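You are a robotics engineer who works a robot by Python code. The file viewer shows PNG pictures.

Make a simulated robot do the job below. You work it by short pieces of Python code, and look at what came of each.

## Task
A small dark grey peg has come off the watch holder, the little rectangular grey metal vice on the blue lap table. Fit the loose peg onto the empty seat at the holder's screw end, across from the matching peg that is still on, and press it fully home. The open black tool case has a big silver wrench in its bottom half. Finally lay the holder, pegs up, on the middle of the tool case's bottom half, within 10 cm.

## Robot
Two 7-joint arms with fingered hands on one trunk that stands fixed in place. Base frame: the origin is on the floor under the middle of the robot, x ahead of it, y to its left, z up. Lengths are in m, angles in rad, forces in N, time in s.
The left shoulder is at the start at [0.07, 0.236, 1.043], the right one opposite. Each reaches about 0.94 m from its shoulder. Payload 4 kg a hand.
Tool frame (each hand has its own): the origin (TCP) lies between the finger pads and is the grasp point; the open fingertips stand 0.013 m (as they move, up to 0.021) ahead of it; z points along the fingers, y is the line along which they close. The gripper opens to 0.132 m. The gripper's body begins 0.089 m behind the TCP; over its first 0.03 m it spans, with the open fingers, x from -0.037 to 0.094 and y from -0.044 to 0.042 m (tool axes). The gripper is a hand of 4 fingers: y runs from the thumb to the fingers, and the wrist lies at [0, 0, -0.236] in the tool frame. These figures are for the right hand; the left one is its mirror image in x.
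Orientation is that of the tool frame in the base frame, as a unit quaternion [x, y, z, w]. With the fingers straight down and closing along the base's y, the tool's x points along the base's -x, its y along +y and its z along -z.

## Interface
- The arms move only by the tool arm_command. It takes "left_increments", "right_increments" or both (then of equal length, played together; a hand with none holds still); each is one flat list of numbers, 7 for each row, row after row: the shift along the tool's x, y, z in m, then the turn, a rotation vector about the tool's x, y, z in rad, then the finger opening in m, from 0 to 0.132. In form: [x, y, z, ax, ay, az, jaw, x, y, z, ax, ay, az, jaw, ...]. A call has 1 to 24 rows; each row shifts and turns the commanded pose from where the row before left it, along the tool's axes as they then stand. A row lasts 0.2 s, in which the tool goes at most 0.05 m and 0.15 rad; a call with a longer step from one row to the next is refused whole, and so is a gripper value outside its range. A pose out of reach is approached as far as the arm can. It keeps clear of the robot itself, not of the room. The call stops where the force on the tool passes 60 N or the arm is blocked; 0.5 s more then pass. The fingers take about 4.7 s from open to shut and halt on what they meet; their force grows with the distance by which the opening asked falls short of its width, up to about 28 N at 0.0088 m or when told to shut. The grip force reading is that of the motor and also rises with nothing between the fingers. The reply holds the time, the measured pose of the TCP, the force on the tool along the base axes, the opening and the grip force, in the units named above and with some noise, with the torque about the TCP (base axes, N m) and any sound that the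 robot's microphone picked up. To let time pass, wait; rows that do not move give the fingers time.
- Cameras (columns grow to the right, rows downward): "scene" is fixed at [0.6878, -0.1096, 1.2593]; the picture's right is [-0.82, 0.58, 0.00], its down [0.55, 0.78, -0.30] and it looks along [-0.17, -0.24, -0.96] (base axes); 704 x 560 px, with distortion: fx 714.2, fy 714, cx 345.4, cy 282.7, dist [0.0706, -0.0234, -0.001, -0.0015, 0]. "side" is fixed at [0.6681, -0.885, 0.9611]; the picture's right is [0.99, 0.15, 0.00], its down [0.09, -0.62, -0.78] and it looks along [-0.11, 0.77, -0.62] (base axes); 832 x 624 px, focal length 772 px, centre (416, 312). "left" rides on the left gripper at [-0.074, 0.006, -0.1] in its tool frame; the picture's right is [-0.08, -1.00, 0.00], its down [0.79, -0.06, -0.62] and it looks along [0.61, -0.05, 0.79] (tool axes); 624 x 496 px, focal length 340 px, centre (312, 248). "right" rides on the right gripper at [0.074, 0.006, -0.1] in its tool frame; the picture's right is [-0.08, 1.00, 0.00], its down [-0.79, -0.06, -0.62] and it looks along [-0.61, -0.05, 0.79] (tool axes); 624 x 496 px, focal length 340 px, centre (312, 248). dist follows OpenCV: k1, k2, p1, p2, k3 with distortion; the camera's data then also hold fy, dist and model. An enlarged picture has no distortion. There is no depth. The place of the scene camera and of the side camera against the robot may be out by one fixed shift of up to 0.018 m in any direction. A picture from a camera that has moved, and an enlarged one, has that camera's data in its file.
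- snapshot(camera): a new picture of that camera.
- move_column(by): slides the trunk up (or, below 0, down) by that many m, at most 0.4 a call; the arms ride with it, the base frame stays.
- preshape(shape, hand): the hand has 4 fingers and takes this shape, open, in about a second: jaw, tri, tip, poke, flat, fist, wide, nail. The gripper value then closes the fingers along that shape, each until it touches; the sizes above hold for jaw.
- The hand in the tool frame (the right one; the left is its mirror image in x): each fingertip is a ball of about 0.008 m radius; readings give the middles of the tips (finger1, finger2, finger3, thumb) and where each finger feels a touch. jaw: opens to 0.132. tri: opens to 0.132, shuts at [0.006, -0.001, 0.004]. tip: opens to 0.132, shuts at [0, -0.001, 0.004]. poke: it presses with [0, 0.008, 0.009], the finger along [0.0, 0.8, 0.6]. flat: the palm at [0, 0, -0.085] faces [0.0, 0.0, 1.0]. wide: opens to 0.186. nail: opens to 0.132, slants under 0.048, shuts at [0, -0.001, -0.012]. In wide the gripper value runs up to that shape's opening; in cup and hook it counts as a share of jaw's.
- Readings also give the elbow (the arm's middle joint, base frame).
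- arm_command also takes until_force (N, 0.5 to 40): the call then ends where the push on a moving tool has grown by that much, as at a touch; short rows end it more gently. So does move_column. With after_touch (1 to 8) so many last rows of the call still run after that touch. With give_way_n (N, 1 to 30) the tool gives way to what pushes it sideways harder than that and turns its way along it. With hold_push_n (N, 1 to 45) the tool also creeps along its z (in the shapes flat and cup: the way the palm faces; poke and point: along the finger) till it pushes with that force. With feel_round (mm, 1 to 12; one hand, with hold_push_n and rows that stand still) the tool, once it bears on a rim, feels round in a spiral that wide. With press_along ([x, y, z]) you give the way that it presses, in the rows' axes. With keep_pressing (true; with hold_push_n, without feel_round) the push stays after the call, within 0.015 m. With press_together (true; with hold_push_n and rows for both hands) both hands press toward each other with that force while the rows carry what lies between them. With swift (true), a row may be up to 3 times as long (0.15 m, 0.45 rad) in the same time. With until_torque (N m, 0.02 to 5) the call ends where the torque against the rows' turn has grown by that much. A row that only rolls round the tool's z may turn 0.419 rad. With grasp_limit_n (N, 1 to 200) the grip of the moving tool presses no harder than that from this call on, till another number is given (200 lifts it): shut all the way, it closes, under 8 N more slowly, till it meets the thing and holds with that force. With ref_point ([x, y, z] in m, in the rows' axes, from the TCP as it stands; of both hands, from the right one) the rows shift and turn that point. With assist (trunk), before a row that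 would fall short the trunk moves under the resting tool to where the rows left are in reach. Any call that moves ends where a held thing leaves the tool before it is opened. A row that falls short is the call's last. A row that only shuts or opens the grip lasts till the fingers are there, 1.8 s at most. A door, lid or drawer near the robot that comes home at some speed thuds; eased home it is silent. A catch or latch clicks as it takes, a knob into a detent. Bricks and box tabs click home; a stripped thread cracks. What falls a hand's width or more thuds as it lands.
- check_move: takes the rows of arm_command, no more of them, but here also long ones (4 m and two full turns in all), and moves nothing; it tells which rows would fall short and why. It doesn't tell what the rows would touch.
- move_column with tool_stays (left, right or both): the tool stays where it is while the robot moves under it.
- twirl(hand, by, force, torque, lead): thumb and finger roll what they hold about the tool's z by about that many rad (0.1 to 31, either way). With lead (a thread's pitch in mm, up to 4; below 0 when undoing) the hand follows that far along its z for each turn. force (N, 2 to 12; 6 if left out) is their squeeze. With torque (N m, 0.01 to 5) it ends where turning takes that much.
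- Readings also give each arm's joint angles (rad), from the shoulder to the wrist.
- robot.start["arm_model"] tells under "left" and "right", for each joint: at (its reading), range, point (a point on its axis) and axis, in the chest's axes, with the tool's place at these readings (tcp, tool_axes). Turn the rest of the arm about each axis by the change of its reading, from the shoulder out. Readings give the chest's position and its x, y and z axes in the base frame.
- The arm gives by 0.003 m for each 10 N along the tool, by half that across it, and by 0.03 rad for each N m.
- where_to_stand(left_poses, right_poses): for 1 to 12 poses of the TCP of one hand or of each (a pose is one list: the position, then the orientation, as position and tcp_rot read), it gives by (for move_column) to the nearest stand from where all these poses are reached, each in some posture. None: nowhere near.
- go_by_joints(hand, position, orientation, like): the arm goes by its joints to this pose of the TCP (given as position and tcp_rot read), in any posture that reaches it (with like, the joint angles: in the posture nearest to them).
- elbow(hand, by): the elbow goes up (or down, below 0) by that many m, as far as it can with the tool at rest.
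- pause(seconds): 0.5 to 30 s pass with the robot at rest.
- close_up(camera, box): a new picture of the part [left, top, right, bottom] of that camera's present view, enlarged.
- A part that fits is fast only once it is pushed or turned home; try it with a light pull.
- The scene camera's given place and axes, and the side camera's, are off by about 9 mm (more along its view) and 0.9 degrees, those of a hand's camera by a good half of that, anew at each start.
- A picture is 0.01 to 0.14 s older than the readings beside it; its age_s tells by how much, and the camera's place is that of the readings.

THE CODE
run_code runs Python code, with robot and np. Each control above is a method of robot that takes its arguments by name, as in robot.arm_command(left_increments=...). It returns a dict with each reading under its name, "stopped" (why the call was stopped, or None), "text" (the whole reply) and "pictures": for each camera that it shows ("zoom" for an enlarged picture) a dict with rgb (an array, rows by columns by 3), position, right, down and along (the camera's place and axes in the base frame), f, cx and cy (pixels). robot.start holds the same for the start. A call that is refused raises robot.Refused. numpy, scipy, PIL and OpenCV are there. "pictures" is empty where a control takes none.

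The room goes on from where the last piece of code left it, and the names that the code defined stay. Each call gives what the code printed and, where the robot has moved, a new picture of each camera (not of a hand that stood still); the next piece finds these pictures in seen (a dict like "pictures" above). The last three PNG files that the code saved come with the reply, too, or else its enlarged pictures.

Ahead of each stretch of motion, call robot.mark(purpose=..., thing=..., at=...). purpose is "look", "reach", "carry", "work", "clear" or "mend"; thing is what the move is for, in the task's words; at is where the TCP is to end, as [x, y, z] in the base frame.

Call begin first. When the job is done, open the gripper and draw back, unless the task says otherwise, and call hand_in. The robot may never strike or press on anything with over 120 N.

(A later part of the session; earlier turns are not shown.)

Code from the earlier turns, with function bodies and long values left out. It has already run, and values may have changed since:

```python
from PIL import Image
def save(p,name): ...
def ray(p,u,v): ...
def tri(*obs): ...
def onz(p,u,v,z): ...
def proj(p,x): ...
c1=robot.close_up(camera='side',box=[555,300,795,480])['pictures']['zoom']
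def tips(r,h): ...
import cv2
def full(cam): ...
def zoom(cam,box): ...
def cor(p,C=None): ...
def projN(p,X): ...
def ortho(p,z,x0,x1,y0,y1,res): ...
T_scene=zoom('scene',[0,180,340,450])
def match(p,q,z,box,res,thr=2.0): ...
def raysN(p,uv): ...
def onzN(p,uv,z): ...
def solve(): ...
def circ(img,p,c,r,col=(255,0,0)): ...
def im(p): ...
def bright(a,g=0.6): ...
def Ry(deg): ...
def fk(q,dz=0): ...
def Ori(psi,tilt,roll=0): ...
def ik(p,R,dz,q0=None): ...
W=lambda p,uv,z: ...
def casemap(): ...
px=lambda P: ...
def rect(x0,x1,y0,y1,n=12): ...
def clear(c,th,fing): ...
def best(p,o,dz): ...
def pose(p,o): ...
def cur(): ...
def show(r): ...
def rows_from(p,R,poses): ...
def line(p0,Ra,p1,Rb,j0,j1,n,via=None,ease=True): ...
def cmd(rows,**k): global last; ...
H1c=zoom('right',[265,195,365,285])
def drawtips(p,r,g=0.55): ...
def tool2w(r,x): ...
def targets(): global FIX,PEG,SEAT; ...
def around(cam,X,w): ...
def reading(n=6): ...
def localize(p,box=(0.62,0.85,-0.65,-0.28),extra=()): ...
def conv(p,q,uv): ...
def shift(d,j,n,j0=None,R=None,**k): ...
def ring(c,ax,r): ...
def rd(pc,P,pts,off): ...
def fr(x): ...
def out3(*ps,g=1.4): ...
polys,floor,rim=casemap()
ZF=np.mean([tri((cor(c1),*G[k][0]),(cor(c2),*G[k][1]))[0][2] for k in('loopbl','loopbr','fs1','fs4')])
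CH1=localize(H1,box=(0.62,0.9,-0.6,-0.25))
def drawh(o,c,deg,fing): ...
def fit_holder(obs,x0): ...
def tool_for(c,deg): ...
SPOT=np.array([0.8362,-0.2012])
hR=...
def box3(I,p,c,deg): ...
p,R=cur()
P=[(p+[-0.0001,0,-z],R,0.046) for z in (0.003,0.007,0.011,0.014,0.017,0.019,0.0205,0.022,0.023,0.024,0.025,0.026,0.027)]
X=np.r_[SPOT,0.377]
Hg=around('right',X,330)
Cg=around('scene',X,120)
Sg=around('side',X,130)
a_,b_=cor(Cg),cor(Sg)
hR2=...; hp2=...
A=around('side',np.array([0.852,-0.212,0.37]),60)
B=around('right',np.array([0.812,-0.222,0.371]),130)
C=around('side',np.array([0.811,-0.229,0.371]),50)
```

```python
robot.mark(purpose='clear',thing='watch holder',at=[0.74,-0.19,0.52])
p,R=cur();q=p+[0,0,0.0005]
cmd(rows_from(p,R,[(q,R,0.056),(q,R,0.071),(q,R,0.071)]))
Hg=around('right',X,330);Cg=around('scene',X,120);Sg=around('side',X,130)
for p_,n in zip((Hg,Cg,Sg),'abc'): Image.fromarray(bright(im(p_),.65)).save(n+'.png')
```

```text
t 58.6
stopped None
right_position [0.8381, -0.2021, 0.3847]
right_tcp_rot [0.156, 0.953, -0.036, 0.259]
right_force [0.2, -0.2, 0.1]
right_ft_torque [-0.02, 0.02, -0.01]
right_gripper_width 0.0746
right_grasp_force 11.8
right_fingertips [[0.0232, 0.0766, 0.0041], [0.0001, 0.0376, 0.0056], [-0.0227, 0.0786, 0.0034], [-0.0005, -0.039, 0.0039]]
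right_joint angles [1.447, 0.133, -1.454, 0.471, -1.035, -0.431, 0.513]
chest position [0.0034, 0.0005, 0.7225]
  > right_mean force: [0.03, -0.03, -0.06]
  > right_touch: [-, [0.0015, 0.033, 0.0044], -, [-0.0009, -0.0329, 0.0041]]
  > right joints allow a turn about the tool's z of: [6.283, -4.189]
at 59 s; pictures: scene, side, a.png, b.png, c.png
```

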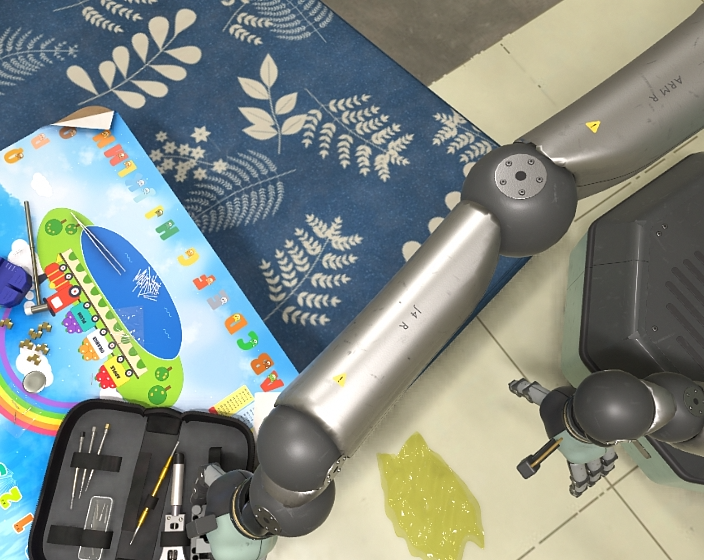

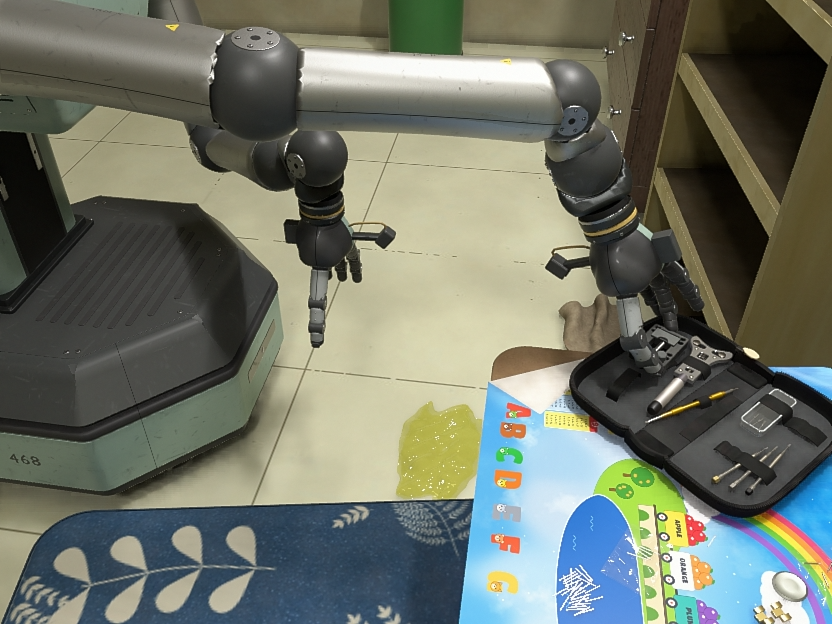

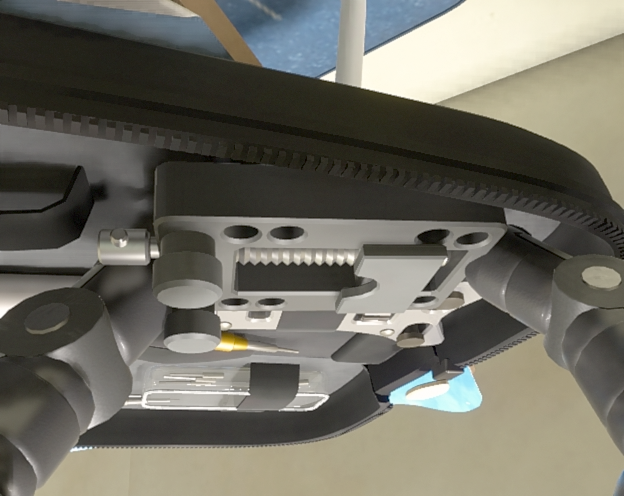

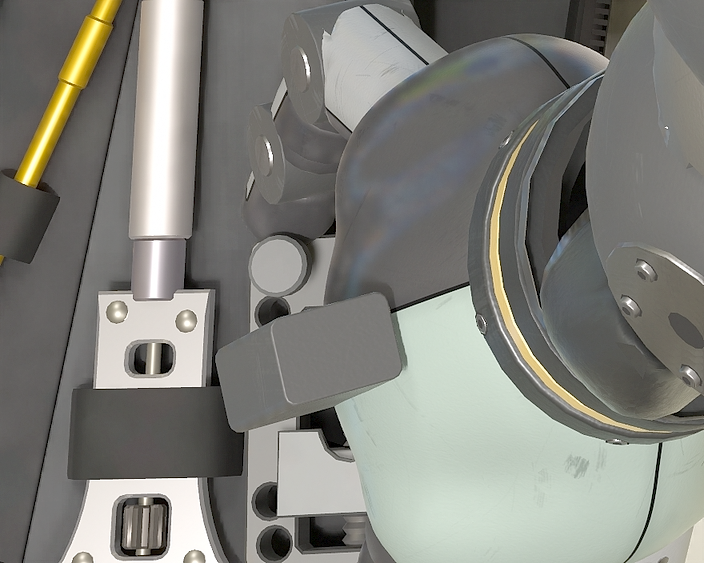

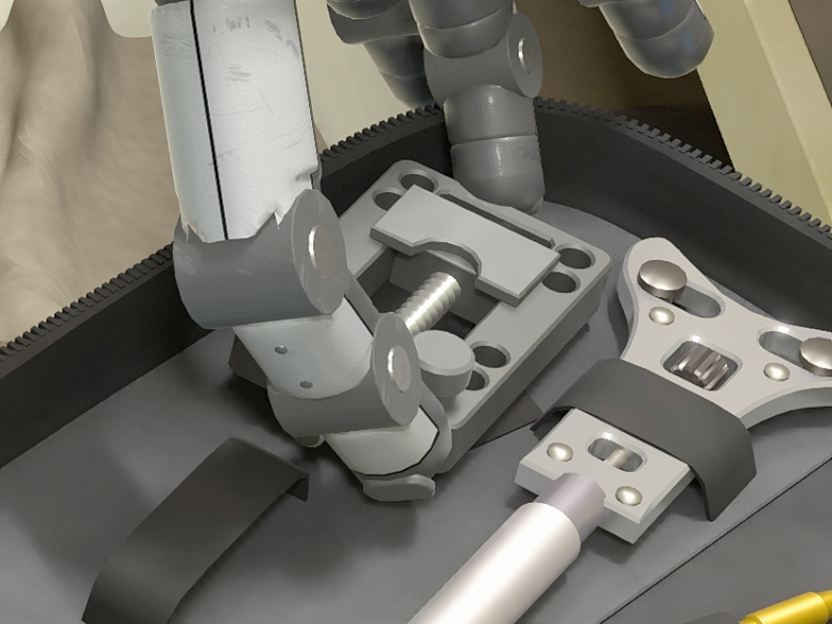

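```python
p,R=cur();q=p+[0,0,-0.0004]
cmd(rows_from(p,R,[(q,R,0.080),(q,R,0.080),(q,R,0.080),(q,R,0.080)]))
Hg=around('right',X,330);Cg=around('scene',X,120);Sg=around('side',X,130)
for p_,n in zip((Hg,Cg,Sg),'abc'): Image.fromarray(bright(im(p_),.65)).save(n+'.png')
```

```text
t 60.0
stopped None
right_position [0.8386, -0.2017, 0.3843]
right_tcp_rot [0.156, 0.953, -0.036, 0.259]
right_force [0.7, -0.1, 0.0]
right_ft_torque [-0.01, 0.04, -0.03]
right_gripper_width 0.0815
right_grasp_force 0.0
right_fingertips [[0.0232, 0.0766, 0.0041], [0.0, 0.0408, 0.0063], [-0.0227, 0.0786, 0.0034], [0.0009, -0.0415, 0.0047]]
right_joint angles [1.447, 0.127, -1.454, 0.463, -1.031, -0.429, 0.51]
chest position [0.0034, 0.0005, 0.7225]
  > right_mean force: [0.36, 0.12, -0.15]
  > right joints allow a turn about the tool's z of: [6.283, -4.189]
at 60 s; pictures: scene, right, side, a.png, b.png, c.png
```

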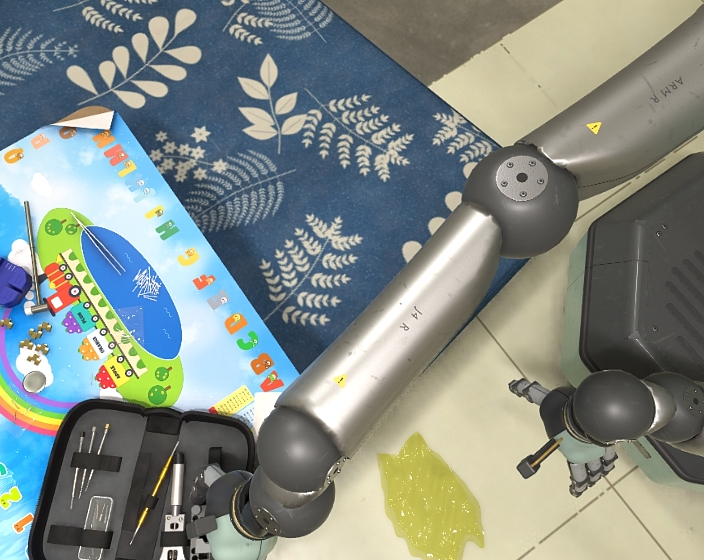

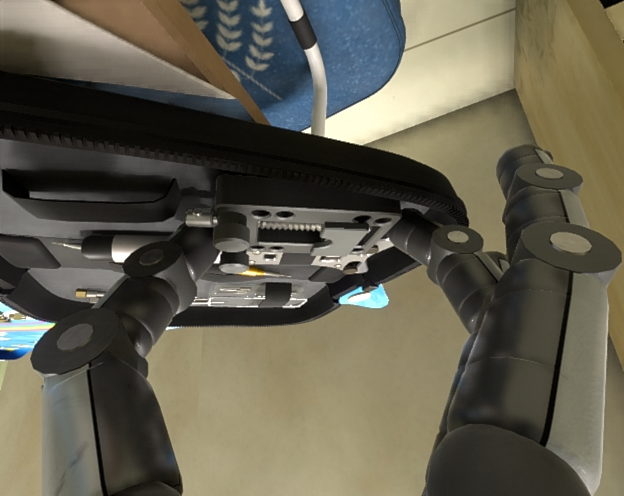

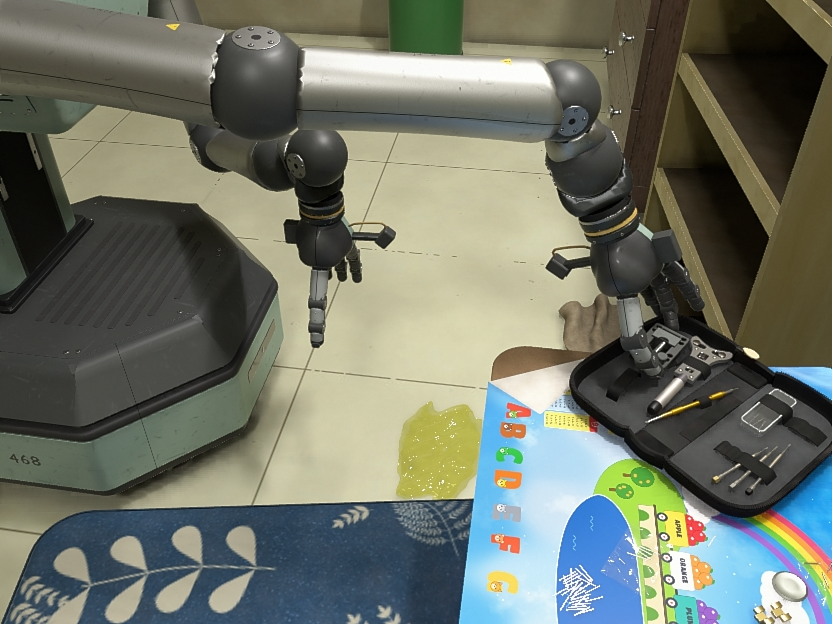

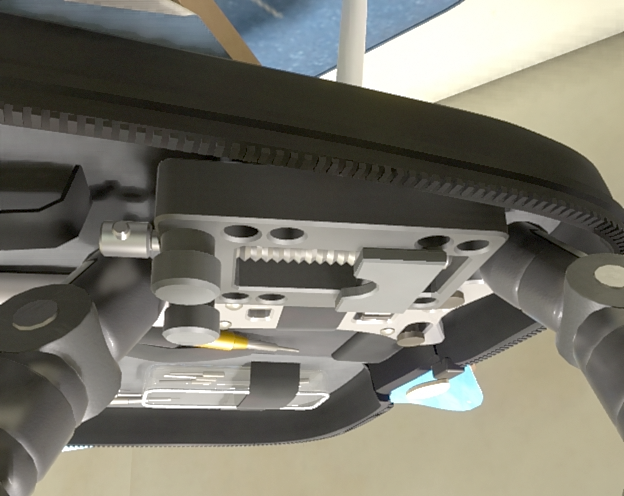

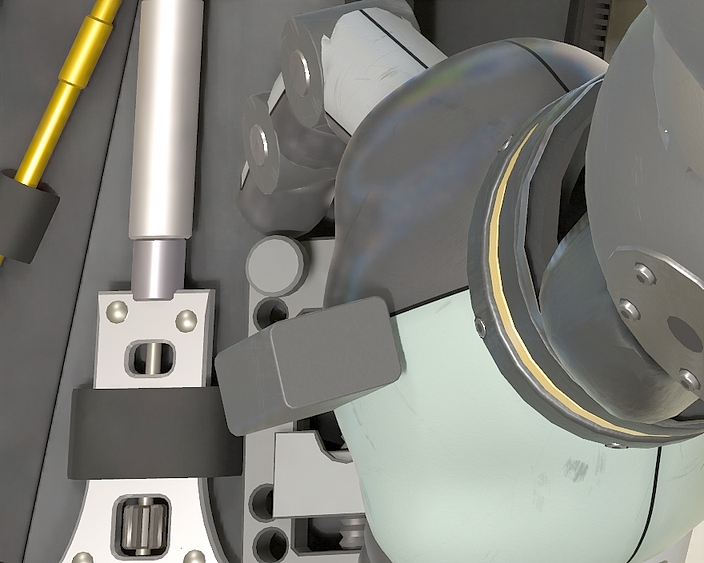

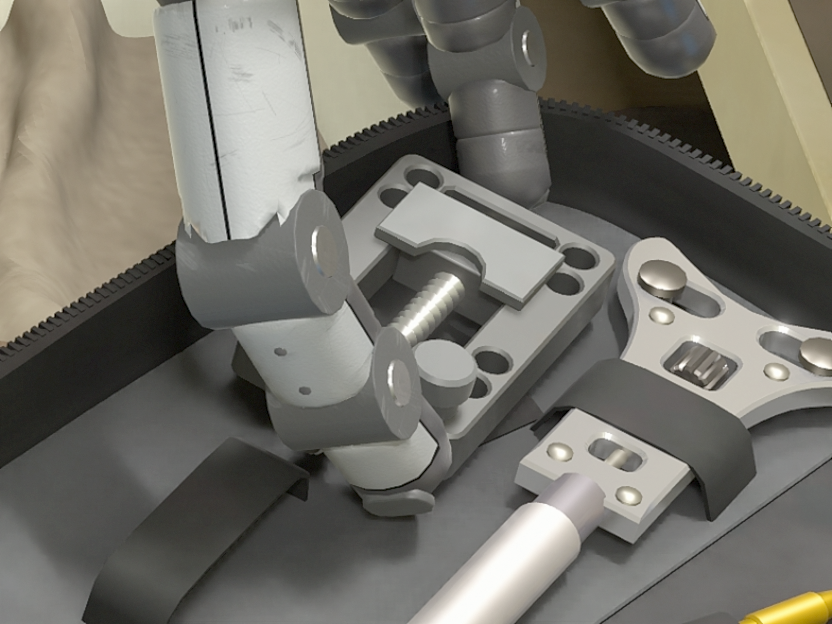

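```python
p,R=cur();y=R.apply([0,1,0]);a=p-0.001*y+[0,0,0.03]
P=[(p-0.0005*y,R,0.088),(p-0.001*y+[0,0,0.001],R,0.089),(p-0.001*y+[0,0,0.004],R,0.090),(p-0.001*y+[0,0,0.010],R,0.092),(p-0.001*y+[0,0,0.019],R,0.094),(a,R,0.096)]
P+=line(a,R,[0.70,-0.18,0.53],R,0.096,0.125,8,via=[a+[0,0,0.06]])
cmd(rows_from(p,R,P))
last=robot.pause(seconds=1.0)
Cg=around('scene',X,130);Sg=around('side',X,110);Sw=zoom('side',[450,300,832,586])
for p_,n in zip((Cg,Sg,Sw),'abc'): Image.fromarray(bright(im(p_),.7)).save(n+'.png')
```

```text
t 63.5
stopped None
right_position [0.6976, -0.1809, 0.5299]
right_tcp_rot [0.156, 0.952, -0.035, 0.261]
right_force [-0.8, 0.9, -0.7]
right_ft_torque [0.02, 0.0, 0.03]
right_gripper_width 0.1245
right_grasp_force 0.0
right_fingertips [[0.023, 0.1037, -0.012], [-0.0004, 0.0695, 0.0047], [-0.0222, 0.1024, -0.0118], [-0.001, -0.0726, 0.0037]]
right_joint angles [1.806, 0.473, -1.662, 1.484, -1.461, -0.311, 1.316]
chest position [0.0027, -0.0001, 0.7229]
  > right joints allow a turn about the tool's z of: [1.571, -4.538]
at 65 s; pictures: scene, right, side, a.png, b.png, c.png
```

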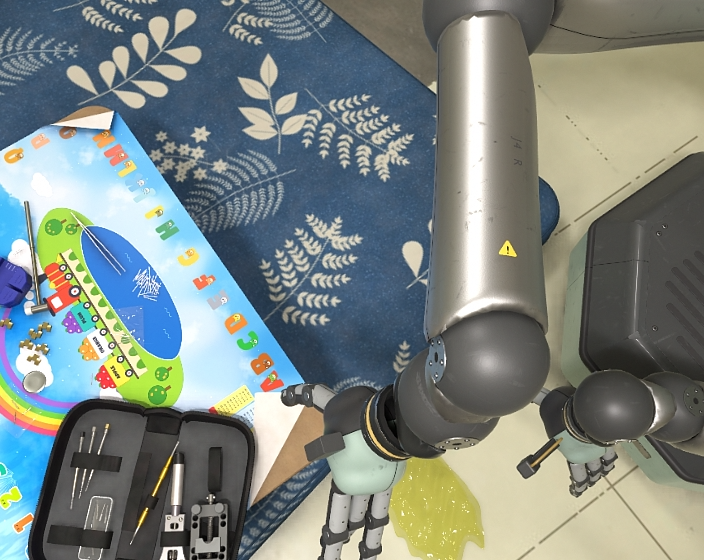

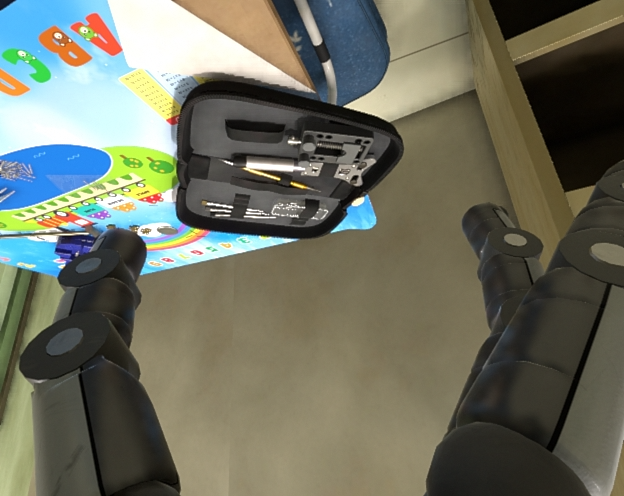

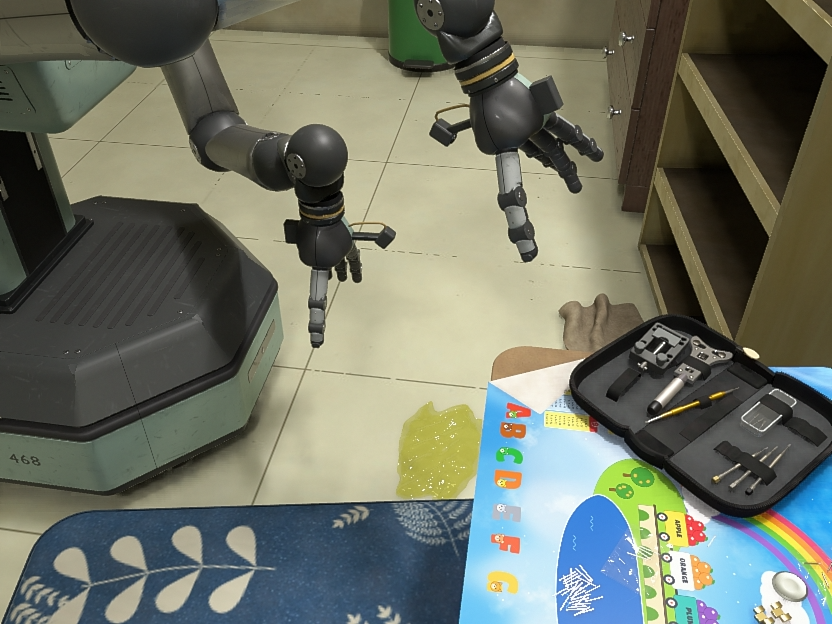

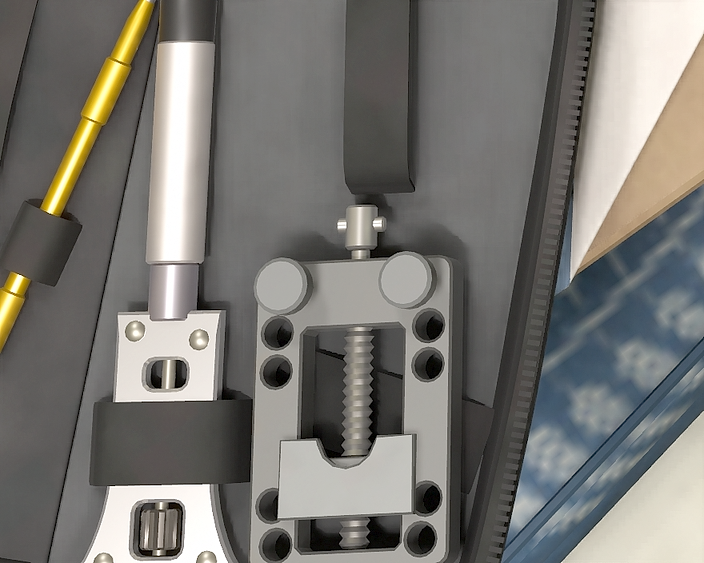

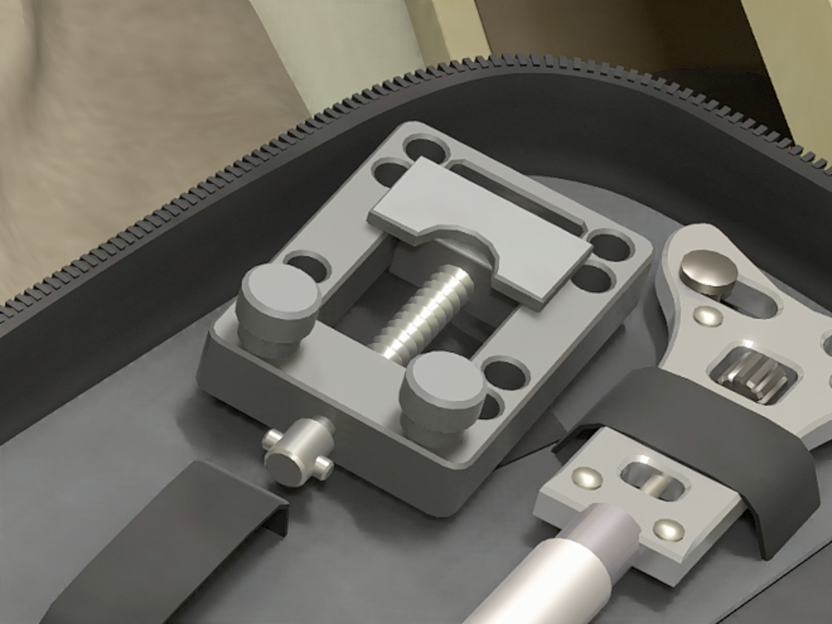

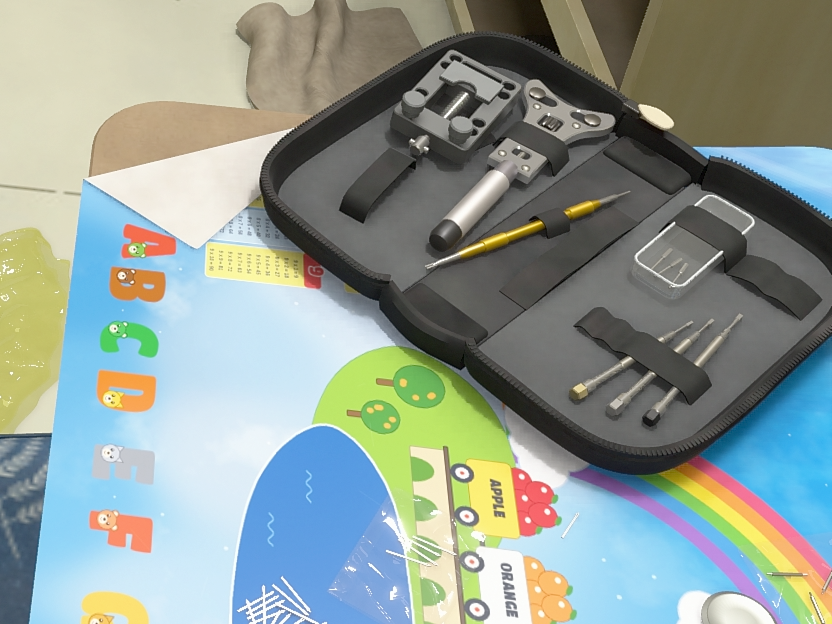

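```python
a_,b_=cor(Cg),cor(Sg)
hp3,hR3=fit_holder([(a_,'pb',(281,286)),(a_,'hb',(275,545)),(a_,'ha',(420,539)),(a_,'h3a',(428,365)),(a_,'h3b',(276,371)),(b_,'hb',(610,245)),(b_,'ha',(427,149)),(b_,'h3b',(505,373)),(b_,'pb',(446,376))],np.r_[SPOT,0.38,0,0,-0.55])
print('tilt',np.degrees(np.arccos(hR3.apply([0,0,1])[2])))
print('fitted peg in holder frame',hR3.inv().apply(tri((a_,405,280),(b_,280,288))[0]-hp3),'other',hR3.inv().apply(tri((a_,281,286),(b_,446,376))[0]-hp3))
m=cv2.moments((floor*1000).astype(np.float32));mid=np.array([m['m10'],m['m01']])/m['m00']/1000;print(mid,np.linalg.norm(hp3[:2]-mid))
n=zoom('scene',[0,180,340,450]);d=np.abs(cv2.GaussianBlur(im(n),(5,5),0).astype(int)-cv2.GaussianBlur(im(T_scene),(5,5),0)).max(2)
Image.fromarray(np.clip(d*3,0,255).astype(np.uint8)).save('a.png')
```

```text
holder [ 0.8376 -0.2005  0.3818] [  2.7256   3.1458 -32.6909] [-0.2 -0.1 -0.   0.3 -0.1  0.3  0.1 -0.3 -0.1 -0.1 -0.  -0.  -0.1  0.1
 -0.2  0.  -0.1 -0. ]
tilt 4.161417754104149
fitted peg in holder frame [-0.0136 -0.0261  0.0101] other [ 0.0135 -0.026   0.0101]
[ 0.8289 -0.2354] 0.0359656993363812
at 65 s; pictures: a.png
```

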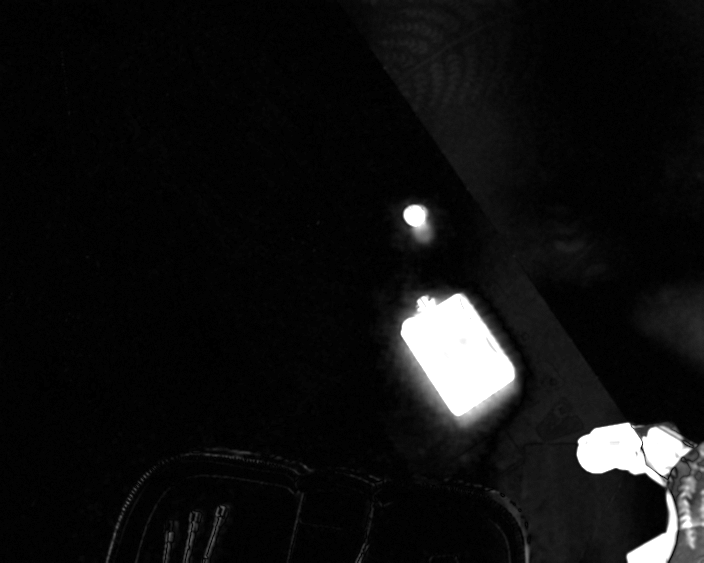

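Request:
hand_in()

```text
Handed in.
```

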